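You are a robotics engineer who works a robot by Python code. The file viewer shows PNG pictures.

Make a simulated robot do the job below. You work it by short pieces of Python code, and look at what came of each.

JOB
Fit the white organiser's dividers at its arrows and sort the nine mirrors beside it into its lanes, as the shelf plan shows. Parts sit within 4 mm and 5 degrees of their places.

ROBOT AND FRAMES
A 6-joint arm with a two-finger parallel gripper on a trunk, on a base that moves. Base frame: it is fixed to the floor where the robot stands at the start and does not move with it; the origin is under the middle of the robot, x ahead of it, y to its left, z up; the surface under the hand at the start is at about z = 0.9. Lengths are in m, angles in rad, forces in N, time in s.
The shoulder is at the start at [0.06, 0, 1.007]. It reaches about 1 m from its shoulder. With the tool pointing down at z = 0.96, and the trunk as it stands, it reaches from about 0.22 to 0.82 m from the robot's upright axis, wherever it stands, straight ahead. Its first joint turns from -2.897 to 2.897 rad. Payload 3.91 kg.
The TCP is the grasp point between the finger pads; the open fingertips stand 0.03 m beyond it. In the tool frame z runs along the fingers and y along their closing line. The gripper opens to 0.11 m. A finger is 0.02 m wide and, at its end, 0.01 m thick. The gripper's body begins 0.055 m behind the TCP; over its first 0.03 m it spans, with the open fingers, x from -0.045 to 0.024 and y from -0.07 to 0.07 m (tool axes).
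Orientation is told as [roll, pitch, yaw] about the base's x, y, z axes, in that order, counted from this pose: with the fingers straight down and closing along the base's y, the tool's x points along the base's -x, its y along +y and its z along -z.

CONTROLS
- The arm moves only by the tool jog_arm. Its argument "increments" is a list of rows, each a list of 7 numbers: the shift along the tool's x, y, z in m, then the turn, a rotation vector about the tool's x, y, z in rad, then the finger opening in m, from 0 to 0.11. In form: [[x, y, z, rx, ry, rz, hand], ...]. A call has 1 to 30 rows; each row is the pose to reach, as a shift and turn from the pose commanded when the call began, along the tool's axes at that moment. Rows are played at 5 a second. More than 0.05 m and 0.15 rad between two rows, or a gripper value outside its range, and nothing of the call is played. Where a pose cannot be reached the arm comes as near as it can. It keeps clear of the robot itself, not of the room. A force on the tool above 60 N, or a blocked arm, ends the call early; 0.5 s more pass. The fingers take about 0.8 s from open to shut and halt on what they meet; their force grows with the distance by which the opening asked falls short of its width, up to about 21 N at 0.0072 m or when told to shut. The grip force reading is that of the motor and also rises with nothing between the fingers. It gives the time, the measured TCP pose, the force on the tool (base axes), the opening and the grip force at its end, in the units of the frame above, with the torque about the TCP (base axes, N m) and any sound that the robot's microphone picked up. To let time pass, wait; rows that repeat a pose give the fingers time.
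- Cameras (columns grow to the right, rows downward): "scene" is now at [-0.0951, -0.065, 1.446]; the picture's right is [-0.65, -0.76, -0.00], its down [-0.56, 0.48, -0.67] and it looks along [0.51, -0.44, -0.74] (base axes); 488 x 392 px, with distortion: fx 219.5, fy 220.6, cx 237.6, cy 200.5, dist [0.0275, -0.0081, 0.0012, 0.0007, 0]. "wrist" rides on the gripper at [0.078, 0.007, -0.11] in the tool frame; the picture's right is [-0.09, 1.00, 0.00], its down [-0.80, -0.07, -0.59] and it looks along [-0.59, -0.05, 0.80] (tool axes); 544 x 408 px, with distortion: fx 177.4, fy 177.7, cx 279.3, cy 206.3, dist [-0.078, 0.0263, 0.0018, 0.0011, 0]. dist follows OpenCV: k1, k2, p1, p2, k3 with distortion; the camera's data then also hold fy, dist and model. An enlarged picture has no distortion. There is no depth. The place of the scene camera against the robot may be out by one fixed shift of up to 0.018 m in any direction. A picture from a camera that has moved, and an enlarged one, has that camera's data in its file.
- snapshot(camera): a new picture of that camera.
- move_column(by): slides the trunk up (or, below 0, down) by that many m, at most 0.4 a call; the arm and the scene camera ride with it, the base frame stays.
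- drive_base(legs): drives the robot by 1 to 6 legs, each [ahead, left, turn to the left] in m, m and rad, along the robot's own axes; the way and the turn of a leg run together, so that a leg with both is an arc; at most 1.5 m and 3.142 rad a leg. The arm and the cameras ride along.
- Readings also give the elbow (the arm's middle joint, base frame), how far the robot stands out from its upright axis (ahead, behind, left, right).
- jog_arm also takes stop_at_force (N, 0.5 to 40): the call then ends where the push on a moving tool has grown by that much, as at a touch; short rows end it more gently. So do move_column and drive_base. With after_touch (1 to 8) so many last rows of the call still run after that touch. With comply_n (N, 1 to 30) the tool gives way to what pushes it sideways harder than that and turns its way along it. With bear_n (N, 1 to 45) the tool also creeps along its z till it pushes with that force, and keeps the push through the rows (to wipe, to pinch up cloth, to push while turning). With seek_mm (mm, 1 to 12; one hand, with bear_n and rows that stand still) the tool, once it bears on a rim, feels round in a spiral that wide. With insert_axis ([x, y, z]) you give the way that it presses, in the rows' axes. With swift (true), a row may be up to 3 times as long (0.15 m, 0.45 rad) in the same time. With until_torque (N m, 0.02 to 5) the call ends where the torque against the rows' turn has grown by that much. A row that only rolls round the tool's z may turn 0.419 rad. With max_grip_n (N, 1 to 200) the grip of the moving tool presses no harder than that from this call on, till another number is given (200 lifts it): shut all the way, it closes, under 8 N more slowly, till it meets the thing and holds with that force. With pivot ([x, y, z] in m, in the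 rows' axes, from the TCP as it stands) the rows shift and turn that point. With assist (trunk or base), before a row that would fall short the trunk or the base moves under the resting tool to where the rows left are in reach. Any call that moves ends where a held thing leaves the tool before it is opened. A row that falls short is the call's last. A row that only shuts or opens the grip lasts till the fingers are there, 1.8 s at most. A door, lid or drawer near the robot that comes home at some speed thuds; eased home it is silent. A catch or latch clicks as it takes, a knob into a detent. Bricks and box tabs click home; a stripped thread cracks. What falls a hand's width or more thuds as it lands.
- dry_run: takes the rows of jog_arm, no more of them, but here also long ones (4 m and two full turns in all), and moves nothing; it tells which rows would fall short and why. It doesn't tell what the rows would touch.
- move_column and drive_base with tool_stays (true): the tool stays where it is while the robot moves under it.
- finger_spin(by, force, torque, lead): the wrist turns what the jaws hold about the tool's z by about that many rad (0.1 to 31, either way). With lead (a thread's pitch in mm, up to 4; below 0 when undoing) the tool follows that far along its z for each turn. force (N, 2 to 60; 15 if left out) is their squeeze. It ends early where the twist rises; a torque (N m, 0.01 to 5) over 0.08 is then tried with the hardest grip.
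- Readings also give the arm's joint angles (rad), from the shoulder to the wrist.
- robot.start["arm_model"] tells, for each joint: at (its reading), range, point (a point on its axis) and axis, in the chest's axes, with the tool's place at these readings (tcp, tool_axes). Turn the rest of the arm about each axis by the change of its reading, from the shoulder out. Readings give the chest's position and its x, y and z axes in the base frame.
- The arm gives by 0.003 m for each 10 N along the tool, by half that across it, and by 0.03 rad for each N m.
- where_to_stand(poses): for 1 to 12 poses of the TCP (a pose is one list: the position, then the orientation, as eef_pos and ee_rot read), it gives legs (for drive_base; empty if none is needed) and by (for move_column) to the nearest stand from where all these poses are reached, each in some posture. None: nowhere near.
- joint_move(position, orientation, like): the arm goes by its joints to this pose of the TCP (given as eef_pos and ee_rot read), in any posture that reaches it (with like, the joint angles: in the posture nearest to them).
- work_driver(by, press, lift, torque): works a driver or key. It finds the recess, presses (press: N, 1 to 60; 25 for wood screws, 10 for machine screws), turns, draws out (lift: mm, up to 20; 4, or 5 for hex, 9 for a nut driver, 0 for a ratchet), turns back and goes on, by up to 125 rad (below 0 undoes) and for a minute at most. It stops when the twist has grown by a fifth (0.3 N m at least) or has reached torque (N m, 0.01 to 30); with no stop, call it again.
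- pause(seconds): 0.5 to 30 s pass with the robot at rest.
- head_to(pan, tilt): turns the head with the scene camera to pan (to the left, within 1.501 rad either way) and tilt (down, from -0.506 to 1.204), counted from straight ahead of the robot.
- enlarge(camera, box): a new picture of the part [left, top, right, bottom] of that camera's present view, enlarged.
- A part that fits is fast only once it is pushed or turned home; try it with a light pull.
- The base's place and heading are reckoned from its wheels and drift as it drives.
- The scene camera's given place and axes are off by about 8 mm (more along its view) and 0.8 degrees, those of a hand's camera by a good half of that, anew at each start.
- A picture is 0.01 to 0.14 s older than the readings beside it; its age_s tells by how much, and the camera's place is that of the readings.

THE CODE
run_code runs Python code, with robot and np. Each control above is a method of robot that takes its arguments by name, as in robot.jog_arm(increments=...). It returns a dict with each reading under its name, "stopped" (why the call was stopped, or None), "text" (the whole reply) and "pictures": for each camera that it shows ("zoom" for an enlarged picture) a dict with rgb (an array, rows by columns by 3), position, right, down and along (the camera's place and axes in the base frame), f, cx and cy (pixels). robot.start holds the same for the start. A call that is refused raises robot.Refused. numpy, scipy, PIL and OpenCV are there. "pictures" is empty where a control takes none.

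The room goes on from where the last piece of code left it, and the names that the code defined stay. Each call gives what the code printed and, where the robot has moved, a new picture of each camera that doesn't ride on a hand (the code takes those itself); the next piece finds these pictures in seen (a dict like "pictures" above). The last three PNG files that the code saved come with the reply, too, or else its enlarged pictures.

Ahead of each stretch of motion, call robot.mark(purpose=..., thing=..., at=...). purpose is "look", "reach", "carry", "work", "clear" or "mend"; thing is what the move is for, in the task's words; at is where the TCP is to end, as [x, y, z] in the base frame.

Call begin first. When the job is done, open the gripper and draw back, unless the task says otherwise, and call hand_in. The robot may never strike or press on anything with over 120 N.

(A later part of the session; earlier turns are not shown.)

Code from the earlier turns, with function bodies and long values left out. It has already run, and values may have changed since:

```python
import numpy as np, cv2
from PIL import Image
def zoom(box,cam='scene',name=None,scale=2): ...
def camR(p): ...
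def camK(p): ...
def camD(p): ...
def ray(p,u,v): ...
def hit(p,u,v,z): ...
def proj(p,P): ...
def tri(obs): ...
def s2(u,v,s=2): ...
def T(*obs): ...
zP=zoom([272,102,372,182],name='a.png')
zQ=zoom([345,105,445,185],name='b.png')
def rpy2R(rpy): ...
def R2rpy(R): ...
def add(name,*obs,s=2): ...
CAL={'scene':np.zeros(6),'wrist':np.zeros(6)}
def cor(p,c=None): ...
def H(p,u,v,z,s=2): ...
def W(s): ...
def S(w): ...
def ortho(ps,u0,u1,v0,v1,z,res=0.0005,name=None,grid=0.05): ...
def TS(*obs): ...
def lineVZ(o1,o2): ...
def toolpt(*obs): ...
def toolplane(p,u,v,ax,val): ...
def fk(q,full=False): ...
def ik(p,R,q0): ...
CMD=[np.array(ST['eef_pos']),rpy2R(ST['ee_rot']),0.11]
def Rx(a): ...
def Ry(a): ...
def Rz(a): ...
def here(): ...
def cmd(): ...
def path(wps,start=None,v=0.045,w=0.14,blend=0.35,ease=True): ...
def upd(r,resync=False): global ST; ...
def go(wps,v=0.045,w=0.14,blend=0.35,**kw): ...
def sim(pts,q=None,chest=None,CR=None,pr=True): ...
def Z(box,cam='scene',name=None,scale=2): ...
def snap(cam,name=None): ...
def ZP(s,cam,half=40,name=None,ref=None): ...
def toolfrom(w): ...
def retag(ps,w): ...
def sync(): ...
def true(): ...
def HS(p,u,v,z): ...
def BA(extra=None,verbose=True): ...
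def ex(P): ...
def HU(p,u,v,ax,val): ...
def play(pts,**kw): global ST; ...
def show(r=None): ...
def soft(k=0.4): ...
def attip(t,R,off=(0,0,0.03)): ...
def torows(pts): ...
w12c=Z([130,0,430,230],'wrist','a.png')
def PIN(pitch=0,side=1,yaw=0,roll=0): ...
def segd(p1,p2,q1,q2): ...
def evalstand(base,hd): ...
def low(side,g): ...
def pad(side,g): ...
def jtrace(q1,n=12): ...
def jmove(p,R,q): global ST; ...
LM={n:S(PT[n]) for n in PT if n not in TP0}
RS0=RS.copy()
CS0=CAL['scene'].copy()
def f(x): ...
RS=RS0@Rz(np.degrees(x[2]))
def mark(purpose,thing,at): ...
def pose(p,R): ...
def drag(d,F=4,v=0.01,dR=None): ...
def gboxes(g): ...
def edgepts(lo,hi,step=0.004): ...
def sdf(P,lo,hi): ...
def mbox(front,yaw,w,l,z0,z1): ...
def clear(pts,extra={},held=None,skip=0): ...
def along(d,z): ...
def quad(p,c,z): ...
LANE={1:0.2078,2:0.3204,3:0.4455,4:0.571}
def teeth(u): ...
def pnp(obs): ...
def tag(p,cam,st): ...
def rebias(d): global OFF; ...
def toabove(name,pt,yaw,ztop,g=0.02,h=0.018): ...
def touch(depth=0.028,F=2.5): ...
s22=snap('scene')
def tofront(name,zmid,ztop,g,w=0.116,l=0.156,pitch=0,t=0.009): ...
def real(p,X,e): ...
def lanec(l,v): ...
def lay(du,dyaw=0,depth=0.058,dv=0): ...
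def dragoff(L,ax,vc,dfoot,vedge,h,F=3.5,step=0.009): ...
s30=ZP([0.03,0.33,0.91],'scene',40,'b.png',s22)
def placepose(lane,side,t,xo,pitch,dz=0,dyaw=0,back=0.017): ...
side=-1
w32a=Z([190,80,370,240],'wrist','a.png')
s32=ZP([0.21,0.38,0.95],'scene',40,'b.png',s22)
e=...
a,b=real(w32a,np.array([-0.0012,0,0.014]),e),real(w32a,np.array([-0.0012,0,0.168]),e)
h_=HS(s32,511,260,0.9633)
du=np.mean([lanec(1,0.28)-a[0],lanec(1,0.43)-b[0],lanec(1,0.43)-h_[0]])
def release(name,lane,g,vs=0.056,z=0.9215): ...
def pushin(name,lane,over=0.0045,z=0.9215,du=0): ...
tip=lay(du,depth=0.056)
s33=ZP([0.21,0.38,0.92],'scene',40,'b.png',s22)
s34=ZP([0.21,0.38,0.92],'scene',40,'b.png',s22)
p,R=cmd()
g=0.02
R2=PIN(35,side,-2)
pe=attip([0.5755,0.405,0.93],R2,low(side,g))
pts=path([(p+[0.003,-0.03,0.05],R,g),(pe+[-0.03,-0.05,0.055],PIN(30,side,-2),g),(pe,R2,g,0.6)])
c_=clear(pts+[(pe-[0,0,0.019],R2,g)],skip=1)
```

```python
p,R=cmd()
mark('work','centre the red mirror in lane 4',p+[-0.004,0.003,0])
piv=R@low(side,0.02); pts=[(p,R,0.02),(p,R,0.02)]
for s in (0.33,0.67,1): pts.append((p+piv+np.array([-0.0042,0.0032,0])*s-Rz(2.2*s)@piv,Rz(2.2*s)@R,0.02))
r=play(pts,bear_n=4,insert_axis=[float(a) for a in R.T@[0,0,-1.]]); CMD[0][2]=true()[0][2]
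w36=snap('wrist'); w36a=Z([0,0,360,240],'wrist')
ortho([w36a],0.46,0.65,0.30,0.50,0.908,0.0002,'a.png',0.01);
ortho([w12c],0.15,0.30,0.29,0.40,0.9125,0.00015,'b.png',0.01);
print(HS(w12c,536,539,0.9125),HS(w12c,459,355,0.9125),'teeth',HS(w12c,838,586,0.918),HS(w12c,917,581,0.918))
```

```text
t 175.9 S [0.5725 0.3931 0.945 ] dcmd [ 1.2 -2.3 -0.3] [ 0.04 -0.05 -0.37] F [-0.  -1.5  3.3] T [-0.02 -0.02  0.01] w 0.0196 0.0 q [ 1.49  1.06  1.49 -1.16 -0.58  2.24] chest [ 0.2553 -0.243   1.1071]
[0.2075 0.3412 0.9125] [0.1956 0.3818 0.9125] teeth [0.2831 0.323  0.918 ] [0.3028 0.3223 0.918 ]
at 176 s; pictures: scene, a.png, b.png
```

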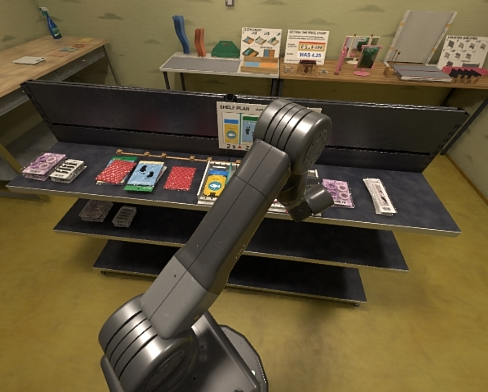

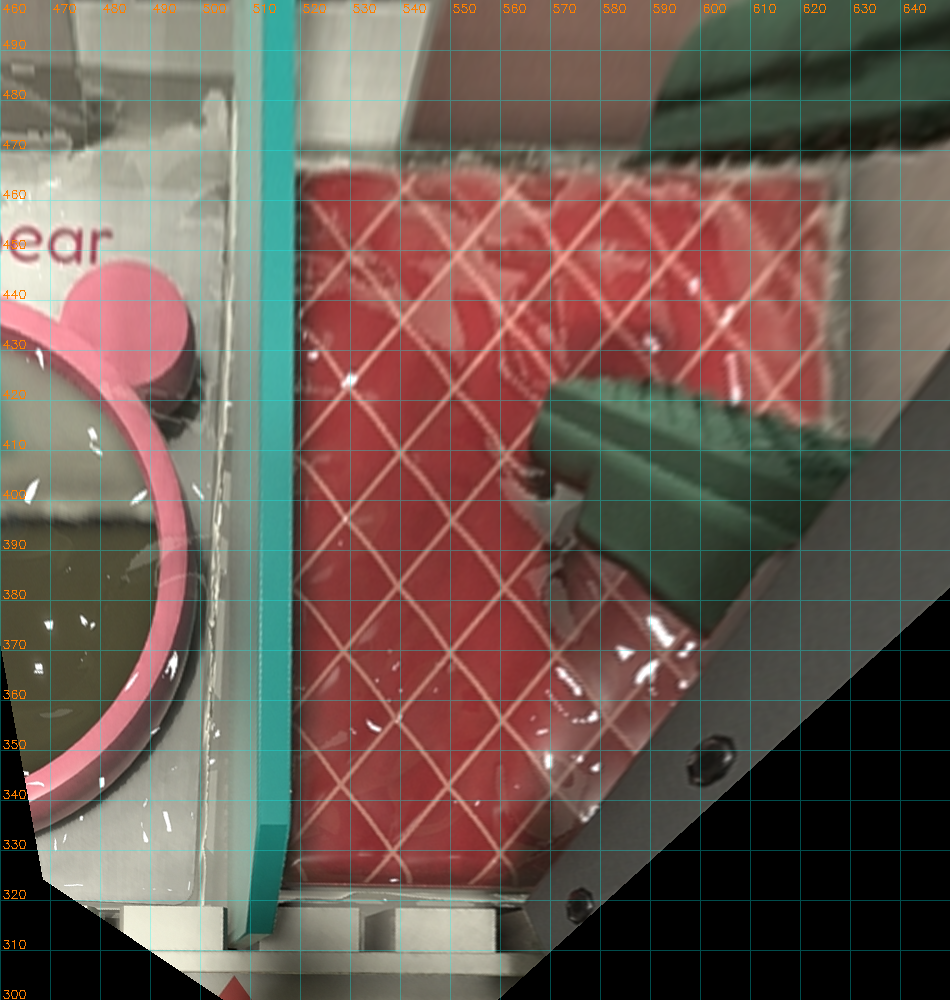

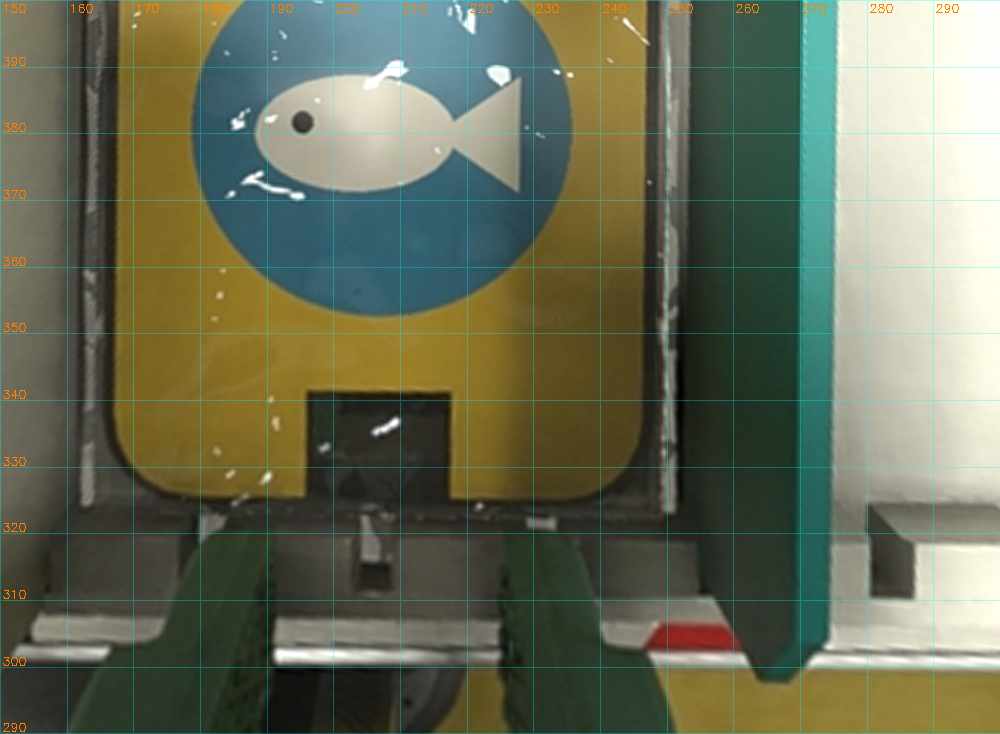

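```python
RSk=RS.copy(); Ck=CAL['scene'].copy(); RS=RS0; CAL['scene']=CS0
us=np.arange(0.18,0.68,0.0004); zs=np.arange(1.18,0.94,-0.0004); U,Zz=np.meshgrid(us,zs); P=W(np.stack([U.ravel(),0.62-0.008*(U.ravel()-0.2),Zz.ravel()],1)); out=np.zeros(U.shape+(3,),np.uint8)
for p_ in (zQ,zP):
    uv=proj(cor(p_),P).astype(np.float32).reshape(U.shape+(2,)); m=(uv[...,0]>=0)&(uv[...,0]<=487)&(uv[...,1]>=0)&(uv[...,1]<=391)
    out[m]=cv2.remap(p_['rgb'],uv[...,0],uv[...,1],cv2.INTER_CUBIC)[m]
Image.fromarray(out).save('a.png'); RS=RSk; CAL['scene']=Ck
```

```text
at 176 s; pictures: a.png
```

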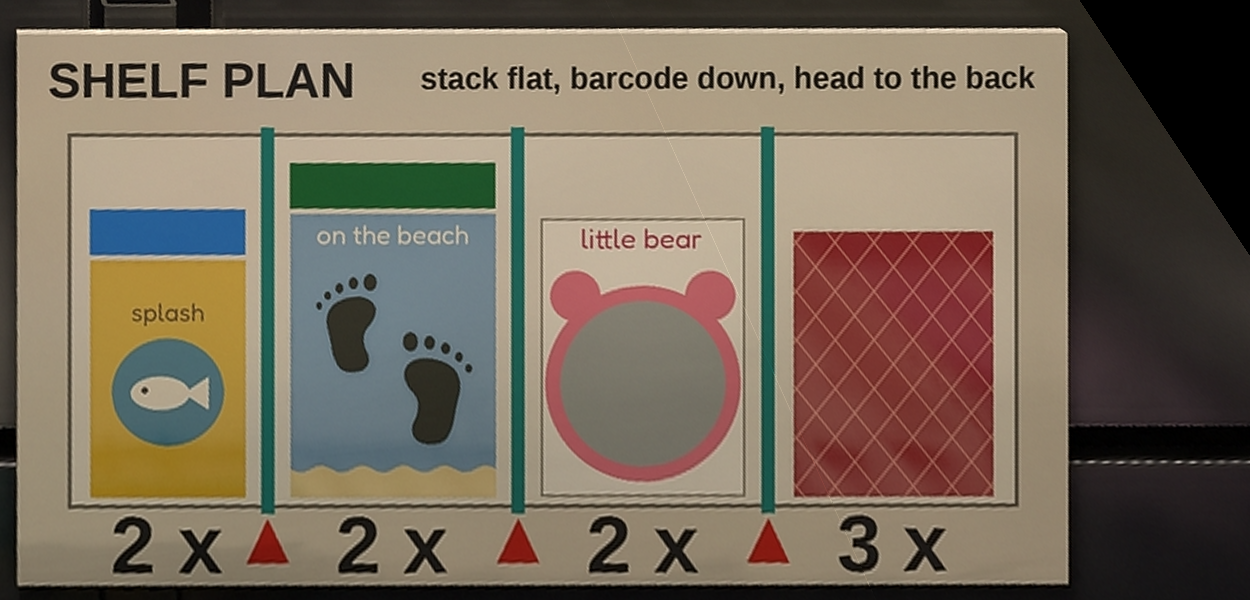

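```python
fc=np.array([0.0454,0.3662]); yaw=2.1; ax=Rz(yaw)@[0,1,0]; g=0.02
p,R=cmd(); R2=PIN(25,side,yaw); pe=attip(along(0.058,0.925),R2,low(side,g))
pts=path([(p+[0,-0.01,0.07],R,g),(pe+[0.07,-0.02,0.06],R2,g),(pe,R2,g,0.7)])
sim(pts); c_=clear(pts,skip=1); assert c_>0.004
mark('reach','second red mirror',pe-[0,0,0.018]); r=play(pts)
soft(0.5); r=touch()
mark('work','slide the red mirror over the shelf edge',cmd()[0]-ax*0.104)
r=dragoff(0.104,ax,0.424,0.058,0,0,F=5)
w37=snap('wrist','a.png'); s37=ZP([0.04,0.35,0.91],'scene',40,'b.png',s22); s37b=ZP([0.52,0.40,0.92],'scene',38,'c.png',s22)
```

```text
n 16 min [ 0.36  0.78  1.5  -1.29 -0.63  1.16  0.  ] max [ 1.5   1.03  1.83  0.71 -0.53  2.38  0.  ] step [0.11 0.08 0.08 0.2  0.02 0.14 0.  ]
clear {}
t 180.1 S [0.0457 0.4064 0.9558] dcmd [ 1.8  0.7 -0.5] [-0.14  0.12 -0.28] F [ 0.3  0.6 -0.5] T [-0.01 -0.01 -0.01] w 0.0202 0.2 q [ 0.36  0.95  1.61  0.69 -0.64  1.18] chest [ 0.2514 -0.2441  1.1066]
t 182.2 S [0.0444 0.4071 0.939 ] dcmd [-0.4  1.1 -0. ] [ 0.01 -0.11 -0.14] F [0.1 0.7 1.2] T [ 0.03  0.02 -0.04] w 0.0199 0.0 q [ 0.36  1.    1.6   0.66 -0.67  1.21] chest [ 0.2513 -0.244   1.1066]
    ["stopped in row 8: the force on the tool changed by as much as was asked; the commanded pose now lies on the row's line, as far along as the tool got"]
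low corner [0.0439 0.4256 0.9077]
t 185.2 S [0.0492 0.3015 0.9379] dcmd [ 0.6 -0.6 -1.1] [ 0.39  0.03 -0.23] F [0.6 1.4 5.4] T [ 0.11 -0.01 -0.04] w 0.0189 0.0 q [ 0.24  0.96  1.88  0.67 -0.89  1.36] chest [ 0.2513 -0.2446  1.1066]
low corner [0.0486 0.3202 0.9067]
at 185 s; pictures: scene, a.png, b.png, c.png
```

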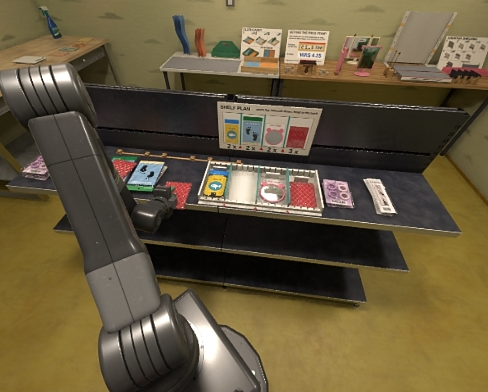

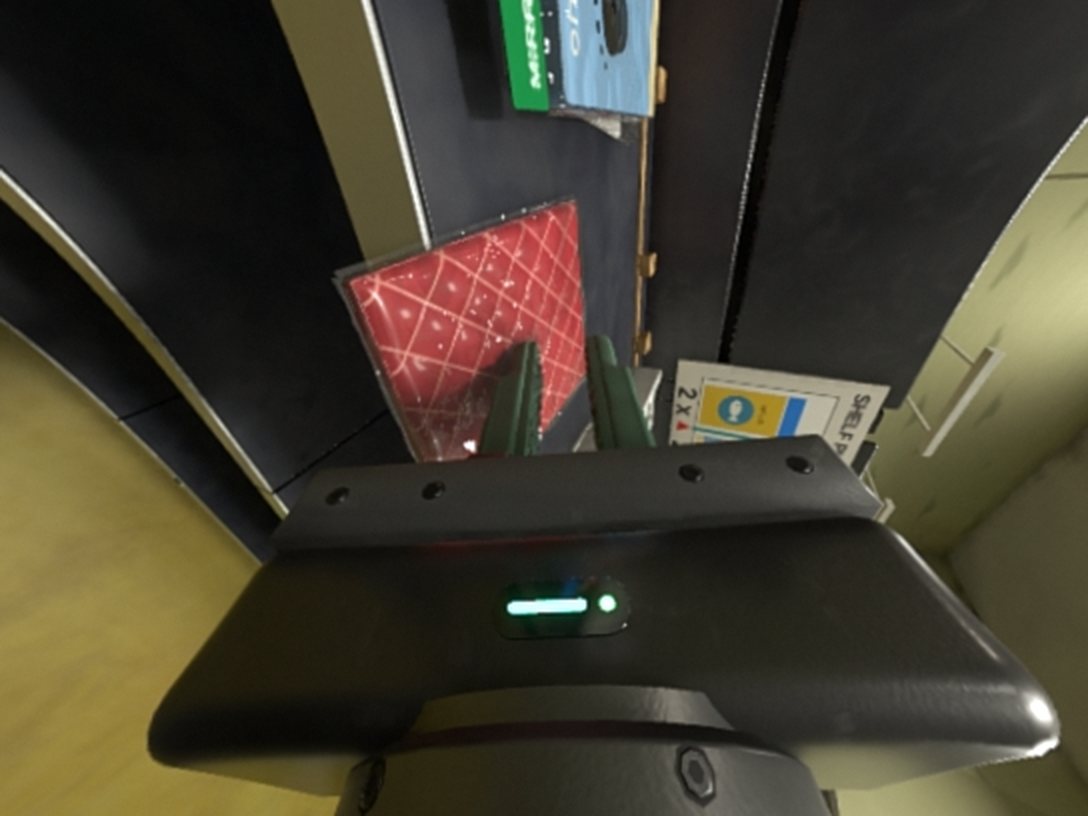

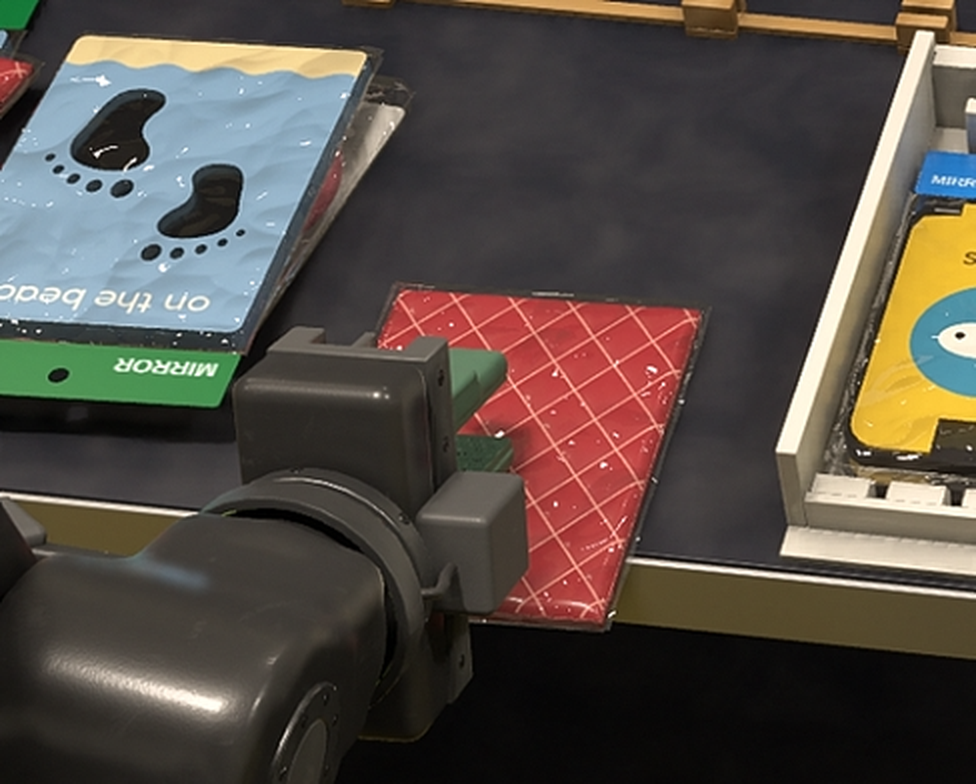

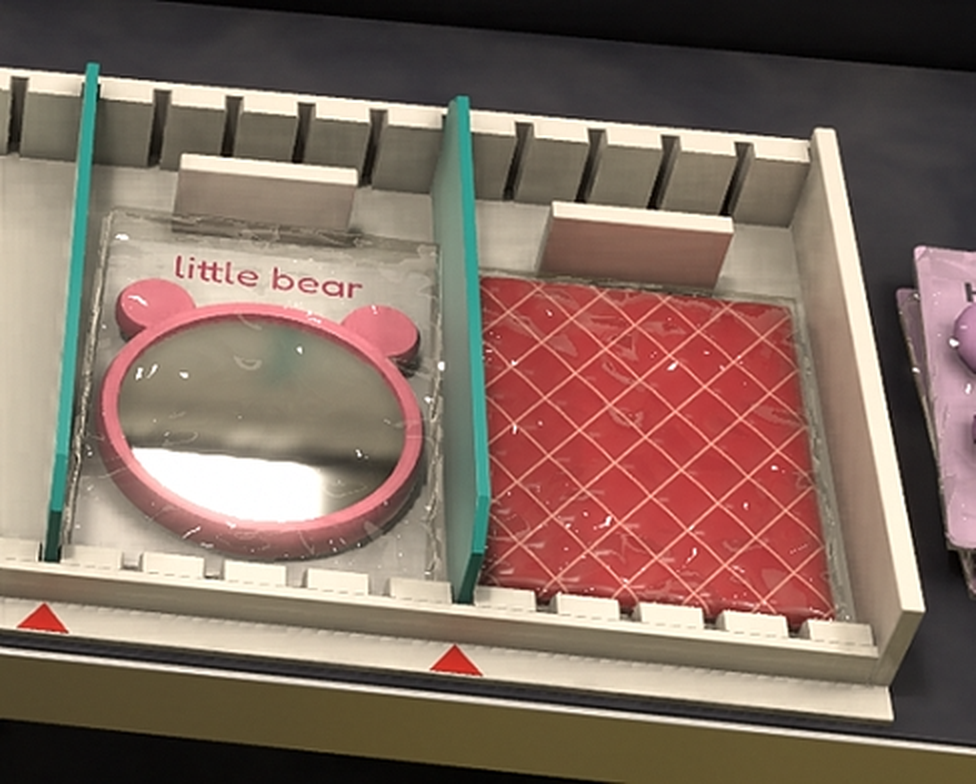

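```python
FR,BR,BL=[HS(s37,u,v,0.902) for u,v in ((603,624),(701,311),(400,290))]; FLw,BLw=HS(w37,348,281,0.902),HS(w37,574,202,0.902); print(FR,BR,BL,FLw,BLw)
d=BR-FR; yaw=np.degrees(np.arctan2(-d[0],d[1])); ax=Rz(yaw)@[0,1,0]; fc=(FR+(BL-BR)/2)[:2]; print(fc,yaw)
def pinch(zmid,g,vtip=0.288,rise=0):
    soft(0.5); RH=PIN(0,side,yaw); d=(vtip-fc[1])/ax[1]
    r=go([(attip(along(d,zmid),RH),RH,g)],v=0.012,stop_at_force=3); assert not r['stopped']
    p,R=cmd(); r=play(([(p+[0,0,rise/2],R,g),(p+[0,0,rise],R,g)] if rise else [])+[(p+[0,0,rise],R,0.0)])
    assert 0.006<r['width']<0.02; return r['width']
def carry(name,lane,t,pitch,w,l,back=0.017,xo=0,dz=0.052):
    p,R=cmd(); ph,Rh=placepose(lane,side,t,xo,pitch,dz,back=back)
    mark('carry','%s to lane %d'%(name,lane),ph-[0,0,dz])
    pts=path([(p+[0,-0.003,0.03],R,0,0.5),([p[0]+0.015,p[1],1.0],R,0),(ph+[-0.02,0,0.025],Rh,0),(ph,Rh,0,0.4)])
    sim(pts); c_=clear(pts,held=([-w/2,-t/2-.001,.003],[w/2,t/2+.001,l+.008]),skip=3); assert c_>0.002
    return play(pts)
r=tofront('second red mirror',0.9025,0.907,0.022,w=0.113,l=0.148)
t=pinch(0.9028,0.022)
r=carry('second red mirror',4,t,3,0.113,0.145,back=0.026,dz=0.045)
w38=snap('wrist'); w38a=Z([190,60,370,230],'wrist','a.png')
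```

```text
[0.1036 0.2622 0.902 ] [0.0985 0.4074 0.902 ] [-0.01   0.404  0.902] [-0.0052  0.2582  0.902 ] [-0.0084  0.4056  0.902 ]
[0.0493 0.2605] 1.9991032118491558
n 6 min [ 0.04  0.93  1.88  0.68 -1.7   1.35  0.  ] max [ 0.23  1.37  2.03  0.76 -0.87  1.69  0.  ] step [0.07 0.12 0.08 0.03 0.23 0.11 0.  ]
clear {'shelf': (np.float64(19.5), 1), 'm': (np.float64(10.0), 1)}
t 187.0 S [0.0502 0.2153 0.9006] dcmd [-0.7  0.7 -1.9] [ 0.16 -0.09 -0.18] F [-0.5 -0.5 -0.6] T [-0.01 -0.    0.  ] w 0.0221 0.1 q [ 0.03  1.38  1.95  0.77 -1.71  1.7 ] chest [ 0.2513 -0.2431  1.1071]
t 189.1 S [0.0499 0.2583 0.9024] dcmd [ 0.5  0.3 -0.4] [ 0.18 -0.06 -0.21] F [-0.4  0.4  0.6] T [0.01 0.02 0.02] w 0.0221 0.0 q [ 0.12  1.34  1.88  0.67 -1.64  1.62] chest [ 0.2514 -0.2429  1.1071]
t 189.8 S [0.051  0.2571 0.9026] dcmd [ 1.5 -0.9 -0.2] [ 0.27 -0.01  0.26] F [0.  0.2 1.9] T [0.12 0.04 0.02] w 0.0087 20.9 q [ 0.13  1.34  1.89  0.66 -1.65  1.62] chest [ 0.2514 -0.2431  1.1071]
n 17 min [ 0.12  1.05  1.79 -0.86 -1.69  1.55  0.  ] max [ 1.68  1.3   2.2   0.67 -1.37  1.73  0.  ] step [0.16 0.12 0.08 0.16 0.06 0.06 0.  ]
clear {'wr': (np.float64(19.3), 16), 'd2': (np.float64(6.2), 16)}
t 194.4 S [0.571  0.2632 0.9683] dcmd [ 0.2  0.8 -2. ] [0.07 0.09 0.18] F [ 0.2 -0.2 -1.8] T [-0.06 -0.   -0.01] w 0.0086 21.4 q [ 1.69  1.14  1.8  -0.88 -1.39  1.73] chest [ 0.2546 -0.2448  1.1074]
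at 194 s; pictures: scene, a.png
```

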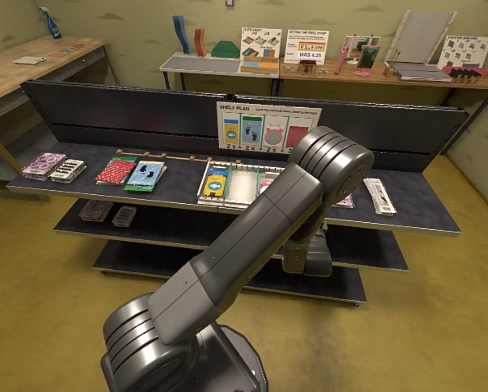

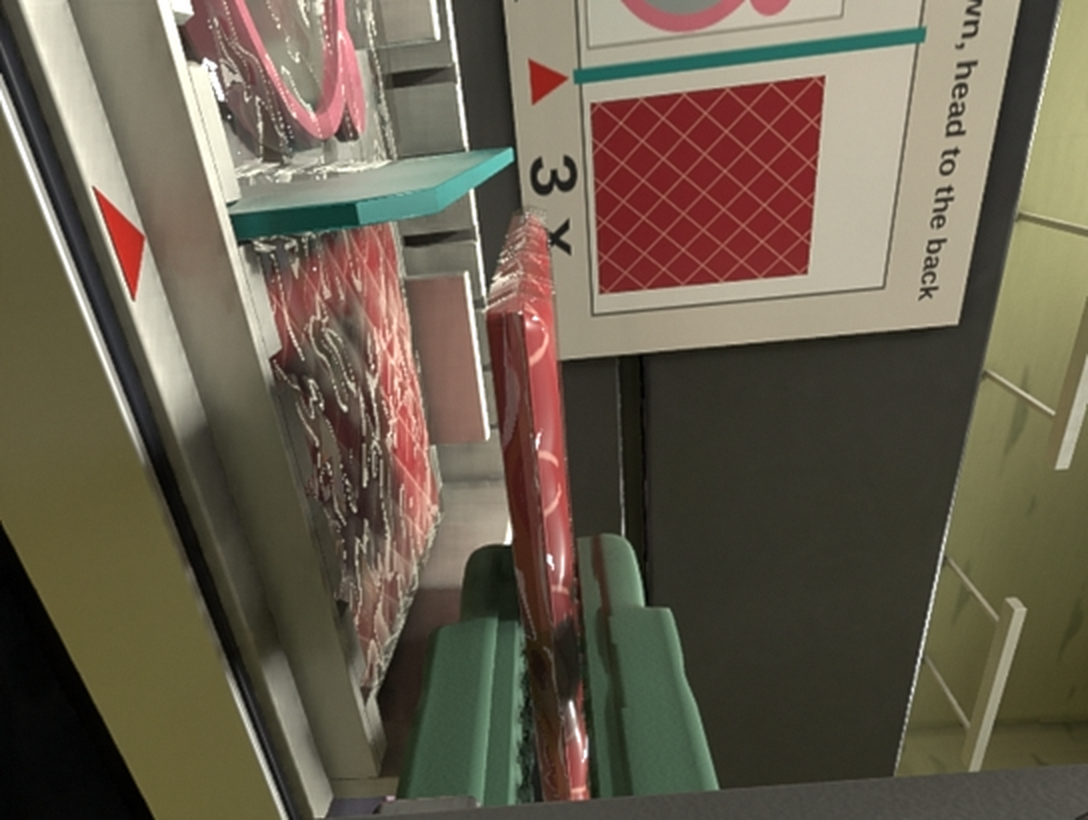

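```python
e=pnp([((0.5105,0.324,0.9518),w38a,438,213),((0.5118,0.5095,0.9518),w38a,513,161),(LM['ar3L'],w38a,93,186),(LM['ar3R'],w38a,133,302),((0.5422,0.4743,0.9329),w38a,463,276),(LM['stop4Rf'],w38a,485,441)])
a,b=toolplane(w38a,518,315,2,0.003),toolplane(w38a,528,218,2,0.146); A,B=real(w38a,a,e),real(w38a,b,e); print(a,b,A,B)
da,db=lanec(4,A[1])-0.0545-A[0],lanec(4,B[1])-0.0545-B[0]; print(da,db)
assert max(abs(da),abs(db))<0.005
tip=lay(da,-np.degrees((db-da)/0.143)*0.7,depth=0.05)
if tip[2]<0.924:
    r=release('second red mirror',4,0.016,vs=0.064)
w39=Z([170,40,390,240],'wrist','a.png')
```

```text
hand is really at reading + [ 1.  -1.5  1.9] mm [ 0.1  -0.12  0.12] deg; res [-0.2 -0.  -0.  -0.1 -0.   0.2  0.2 -0.  -0.  -0.5  0.2  0.5]
[ 0.054  -0.0003  0.003 ] [ 0.0514 -0.0007  0.146 ] [0.5178 0.265  0.9701] [0.5207 0.4078 0.9625]
-0.0014202944768894055 -0.0031270312697291303
t 197.2 S [0.5703 0.2624 0.924 ] dcmd [ 1.  0. -0.] [-0.05  0.06  0.17] F [ 0.1 -1.2 -0.1] T [-0.09 -0.03  0.02] w 0.0086 20.9 q [ 1.69  1.24  1.75 -0.88 -1.42  1.68] chest [ 0.2548 -0.2448  1.1073]
    ["stopped in row 8: the force on the tool changed by as much as was asked; the commanded pose now lies on the row's line, as far along as the tool got"]
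pad tip [0.5702 0.2921 0.9181]
t 198.3 S [0.5704 0.2625 0.9244] dcmd [1.1 0.2 0.4] [-0.06  0.14  0.17] F [-0.1 -0.  -0.2] T [-0.05 -0.04  0.02] w 0.0154 0.1 q [ 1.69  1.24  1.75 -0.88 -1.42  1.69] chest [ 0.2547 -0.2449  1.1074]
t 199.7 S [0.572  0.2246 0.9422] dcmd [ 2.6 -0.5  0.6] [-0.07  0.19  0.16] F [-0.3 -0.1  0.1] T [ 0.   -0.03 -0.01] w 0.0154 0.2 q [ 1.77  1.19  1.84 -0.95 -1.45  1.66] chest [ 0.2548 -0.2451  1.1074]
at 200 s; pictures: scene, a.png
```

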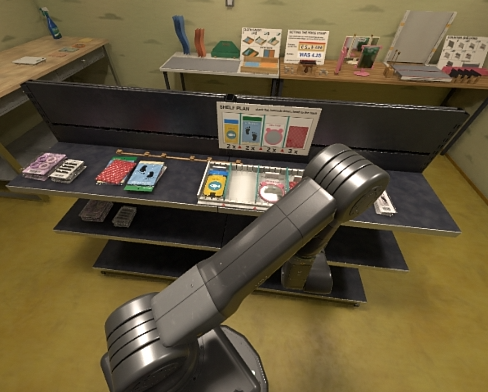

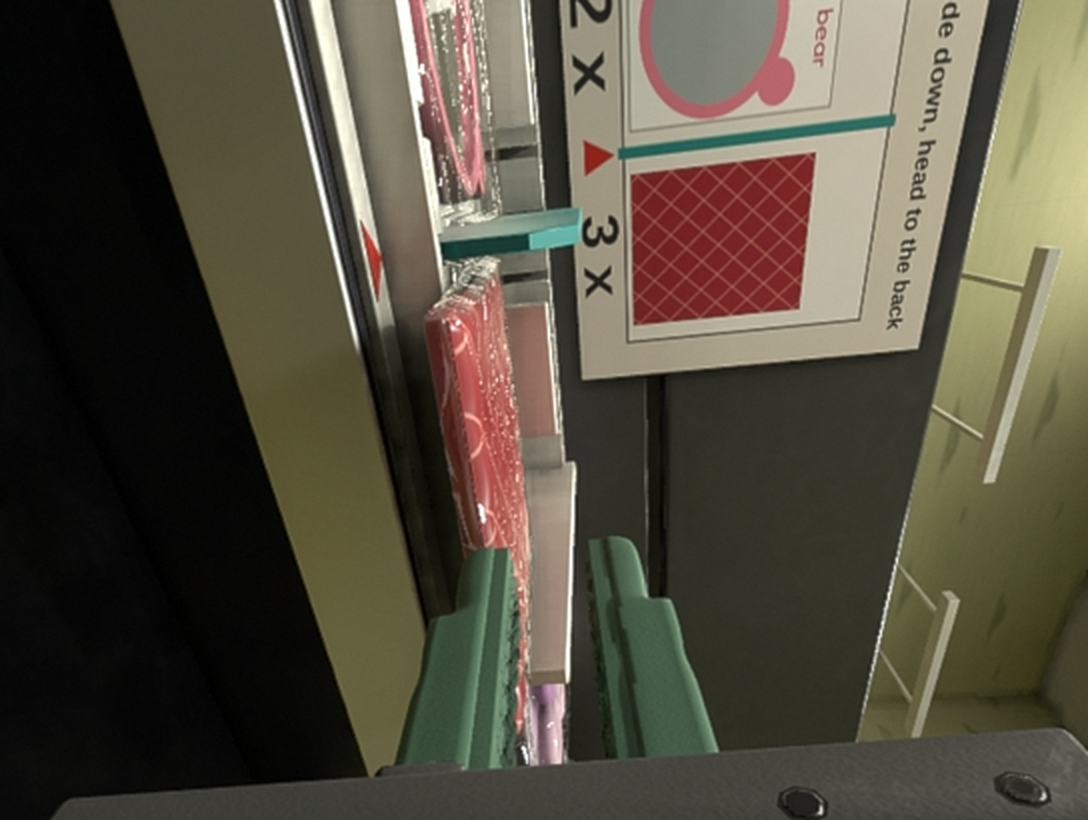

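```python
r=pushin('second red mirror',4,0.0068,0.9205,du=-0.001)
w40=Z([170,40,390,240],'wrist','a.png')
assert not r['stopped']
fc=np.array([-0.2583,0.362]); yaw=-6; ax=Rz(yaw)@[0,1,0]
r=toabove('third red mirror',along(0.052,0),-4,0.9175)
w41=snap('wrist','b.png'); s41=ZP([0.52,0.40,0.92],'scene',38,'c.png',s22)
```

```text
t 203.0 S [0.5702 0.2954 0.94  ] dcmd [ 1.4 -0.5 -0.6] [-0.11  0.21  0.19] F [-0.8 -1.2  0.3] T [-0.01  0.01  0.  ] w 0.0154 0.1 q [ 1.63  1.21  1.7  -0.83 -1.37  1.74] chest [ 0.2546 -0.2447  1.1074]
low corner [0.57   0.3244 0.9202] teeth 0.3180965
n 23 min [-0.03  0.86  0.92 -0.83 -1.39  0.3   0.  ] max [ 1.64  1.17  2.11  1.71 -0.81  1.73  0.  ] step [0.15 0.08 0.11 0.15 0.08 0.13 0.  ]
clear {'d0': (np.float64(18.5), 8), 'd1': (np.float64(15.5), 5), 'd2': (np.float64(17.6), 2)}
t 208.7 S [-0.2537  0.3953  0.9688] dcmd [0.4 0.1 2.1] [ 0.2  -0.09  0.31] F [0.2 0.2 0.1] T [0.03 0.   0.05] w 0.0197 0.0 q [-0.02  1.13  0.97  1.68 -0.8   0.33] chest [ 0.2503 -0.242   1.1067]
at 209 s; pictures: scene, a.png, b.png, c.png
```

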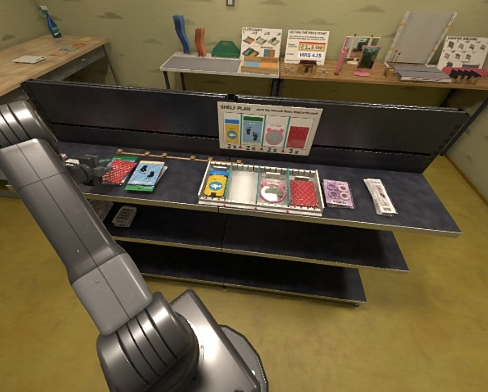

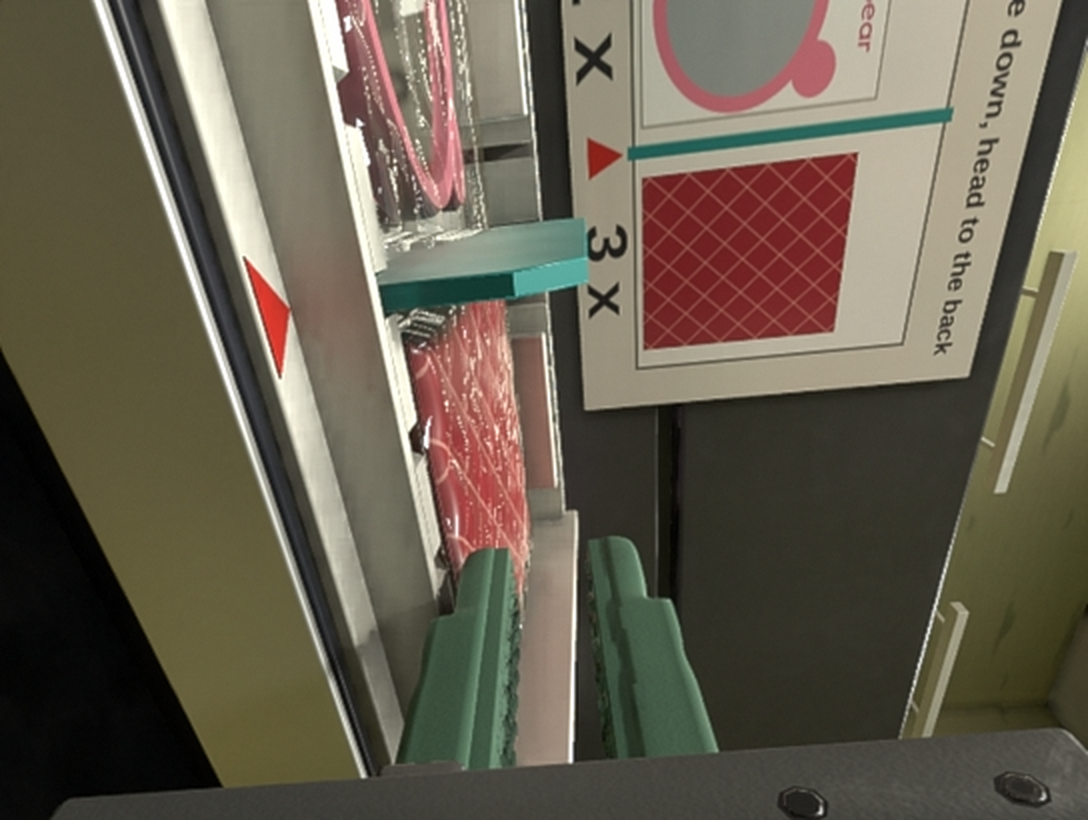

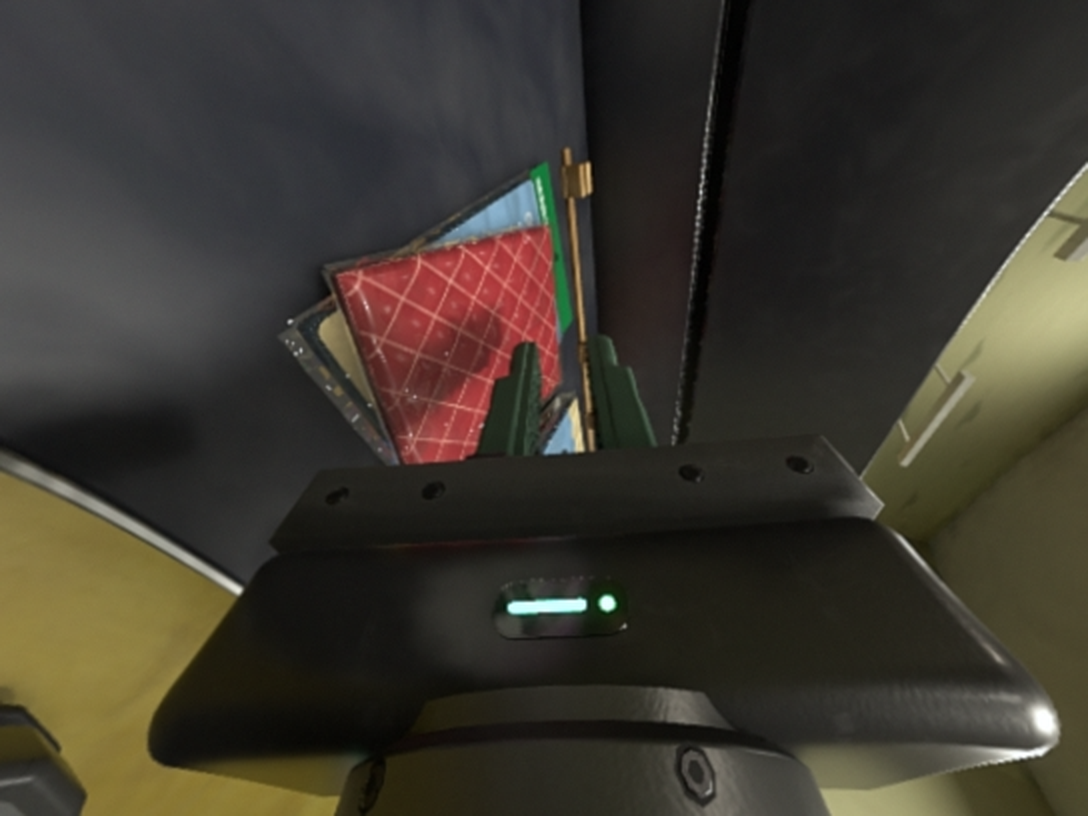

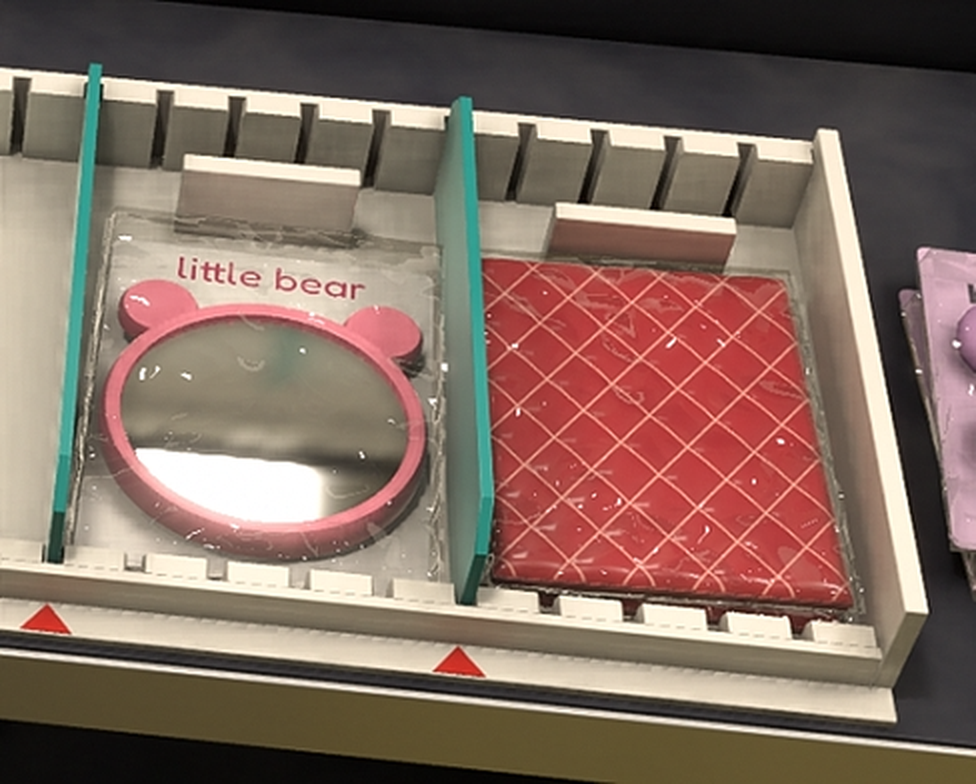

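```python
print('red2',HS(s41,495,579,0.917),HS(s41,853,607,0.917),HS(s41,783,279,0.917),'stop',HS(s41,555,217,0.9328),HS(s41,737,233,0.9328))
print('A2 FL',HS(w41,336,273,0.9125),'BL',HS(w41,547,226,0.9125))
soft(0.5); r=touch()
pt,Rt=true(); lc=pt+Rt@low(side,0.02)
ax2=Rz(-3)@[0,1,0]
mark('work','slide the red mirror over the shelf edge',cmd()[0]-ax2*0.102)
r=dragoff(0.102,ax2,lc[1],lc[1]-0.362,0.372,0.0105,F=5,step=0.008)
w42=snap('wrist','a.png'); s42=ZP([-0.24,0.35,0.91],'scene',40,'b.png',s22)
```

```text
red2 [0.5175 0.323  0.917 ] [0.6255 0.3257 0.917 ] [0.6215 0.4715 0.917 ] stop [0.5419 0.4745 0.9328] [0.6024 0.4746 0.9328]
A2 FL [-0.3099  0.368   0.9125] BL [-0.2884  0.5072  0.9125]
t 210.9 S [-0.2535  0.3939  0.9479] dcmd [ 0.4 -1.4 -0. ] [ 0.22 -0.06  0.2 ] F [-0.7 -0.2  1.5] T [0.01 0.   0.05] w 0.0196 0.0 q [-0.02  1.16  0.96  1.65 -0.81  0.38] chest [ 0.2504 -0.2421  1.1067]
    ["stopped in row 8: the force on the tool changed by as much as was asked; the commanded pose now lies on the row's line, as far along as the tool got"]
low corner [-0.2523  0.4125  0.9168]
t 214.0 S [-0.2595  0.2912  0.9407] dcmd [-0.2 -2.2  0.9] [ 0.31 -0.05  0.17] F [ 0.2 -0.5  2.2] T [ 0.04  0.02 -0.01] w 0.0192 0.1 q [-0.17  1.1   1.16  1.61 -0.92  0.57] chest [ 0.2516 -0.2441  1.1076]
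low corner [-0.2583  0.3099  0.9095]
at 214 s; pictures: scene, a.png, b.png
```

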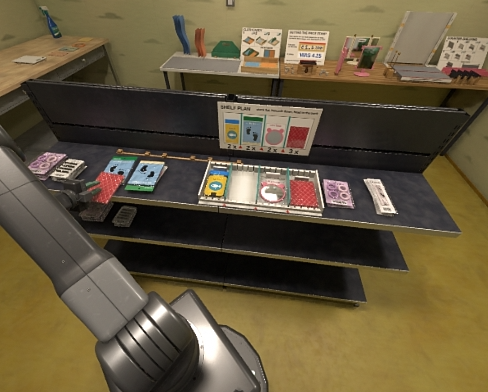

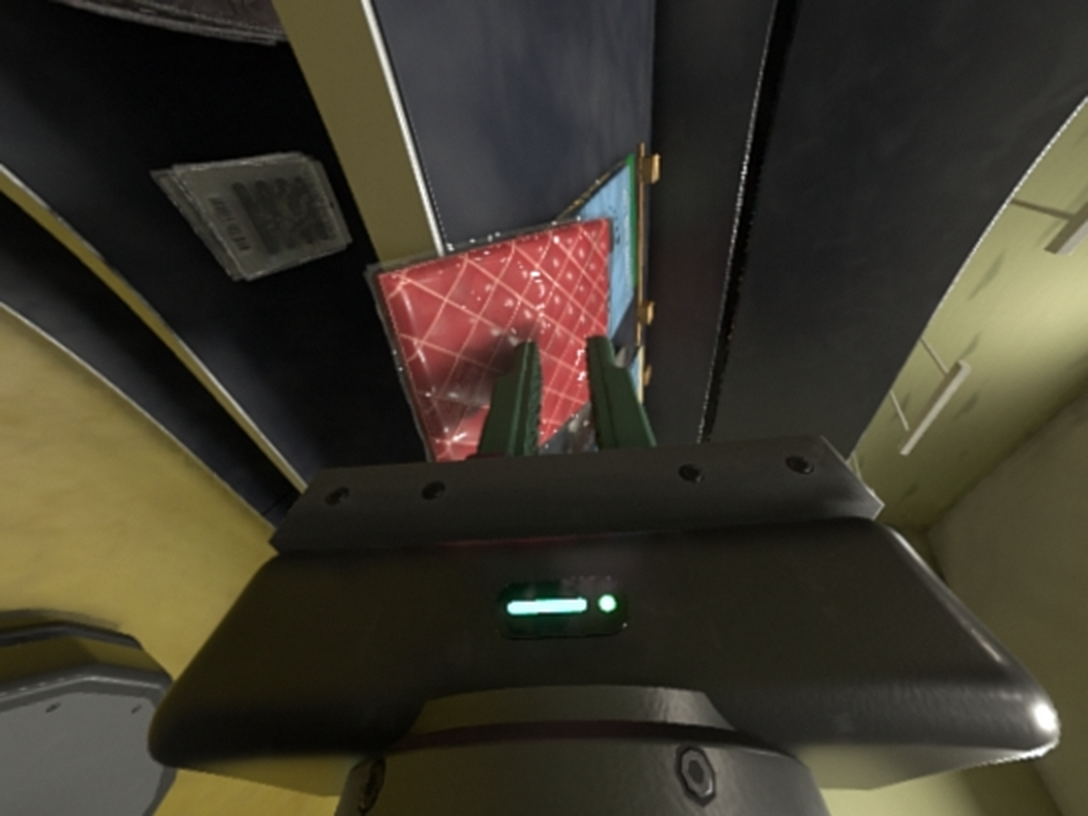

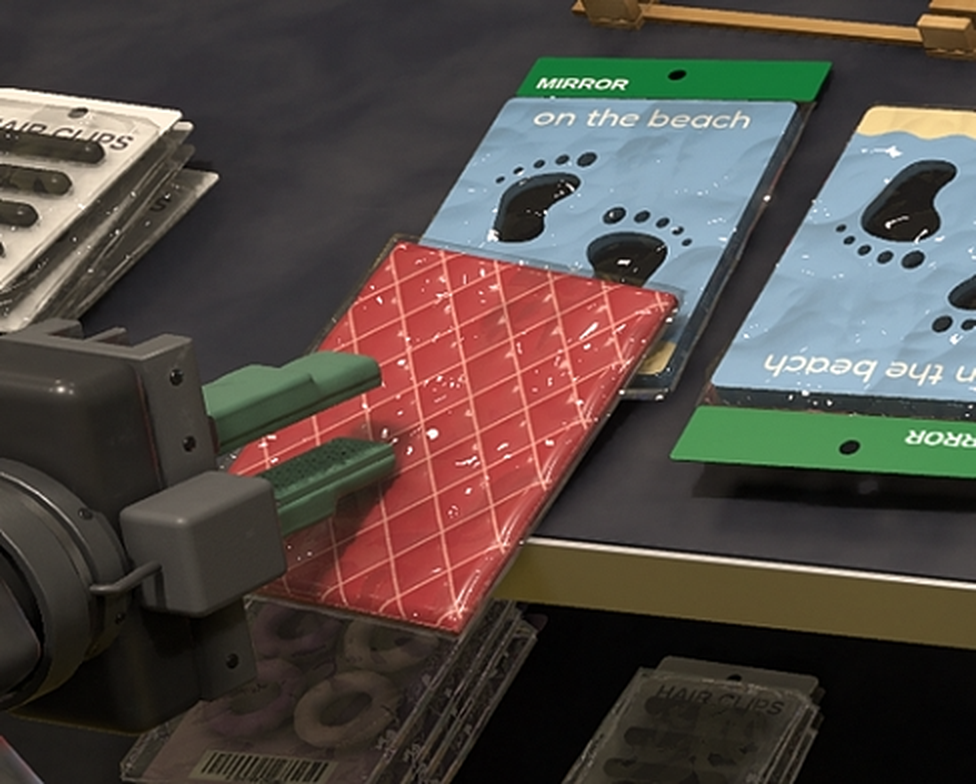

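```python
FR,BR,BL=HS(s42,458,628,0.897),HS(s42,676,296,0.917),HS(s42,398,242,0.918); FLw=HS(w42,377,272,0.8985); print(FR,BR,BL,FLw,TS((s42,398,242),(w42,608,221)))
d=BR-FR; yaw=np.degrees(np.arctan2(-d[0],d[1])); ax=Rz(yaw)@[0,1,0]; fc=(FR+(BL-BR)/2)[:2]; print(fc,yaw)
assert abs(yaw+7)<4 and abs(fc[1]-0.26)<0.008
r=tofront('third red mirror',0.8995,0.905,0.026,w=0.113,l=0.04,t=0.014)
w43=snap('wrist'); w43a=Z([190,80,370,240],'wrist','a.png'); s43=ZP([-0.24,0.33,0.91],'scene',40,'b.png',s22)
```

```text
[-0.2067  0.2564  0.897 ] [-0.1922  0.398   0.917 ] [-0.3015  0.4113  0.918 ] [-0.3149  0.2671  0.8985] (array([-0.2958,  0.4056,  0.9228]), array([0.6, 0.6]))
[-0.2613  0.2631] -5.846236606842412
n 6 min [-0.36  1.09  1.14  1.34 -1.4   0.54  0.  ] max [-0.17  1.34  1.2   1.64 -0.92  0.93  0.  ] step [0.08 0.07 0.03 0.1  0.14 0.14 0.  ]
clear {'m': (np.float64(10.2), 1)}
t 216.2 S [-0.2669  0.2167  0.8993] dcmd [-0.8 -0.6 -0.2] [-0.03  0.18  0.17] F [-1.1  0.3  0. ] T [-0.01  0.01 -0.01] w 0.0262 0.0 q [-0.36  1.34  1.16  1.34 -1.4   0.95] chest [ 0.2513 -0.2441  1.1077]
at 216 s; pictures: scene, a.png, b.png
```

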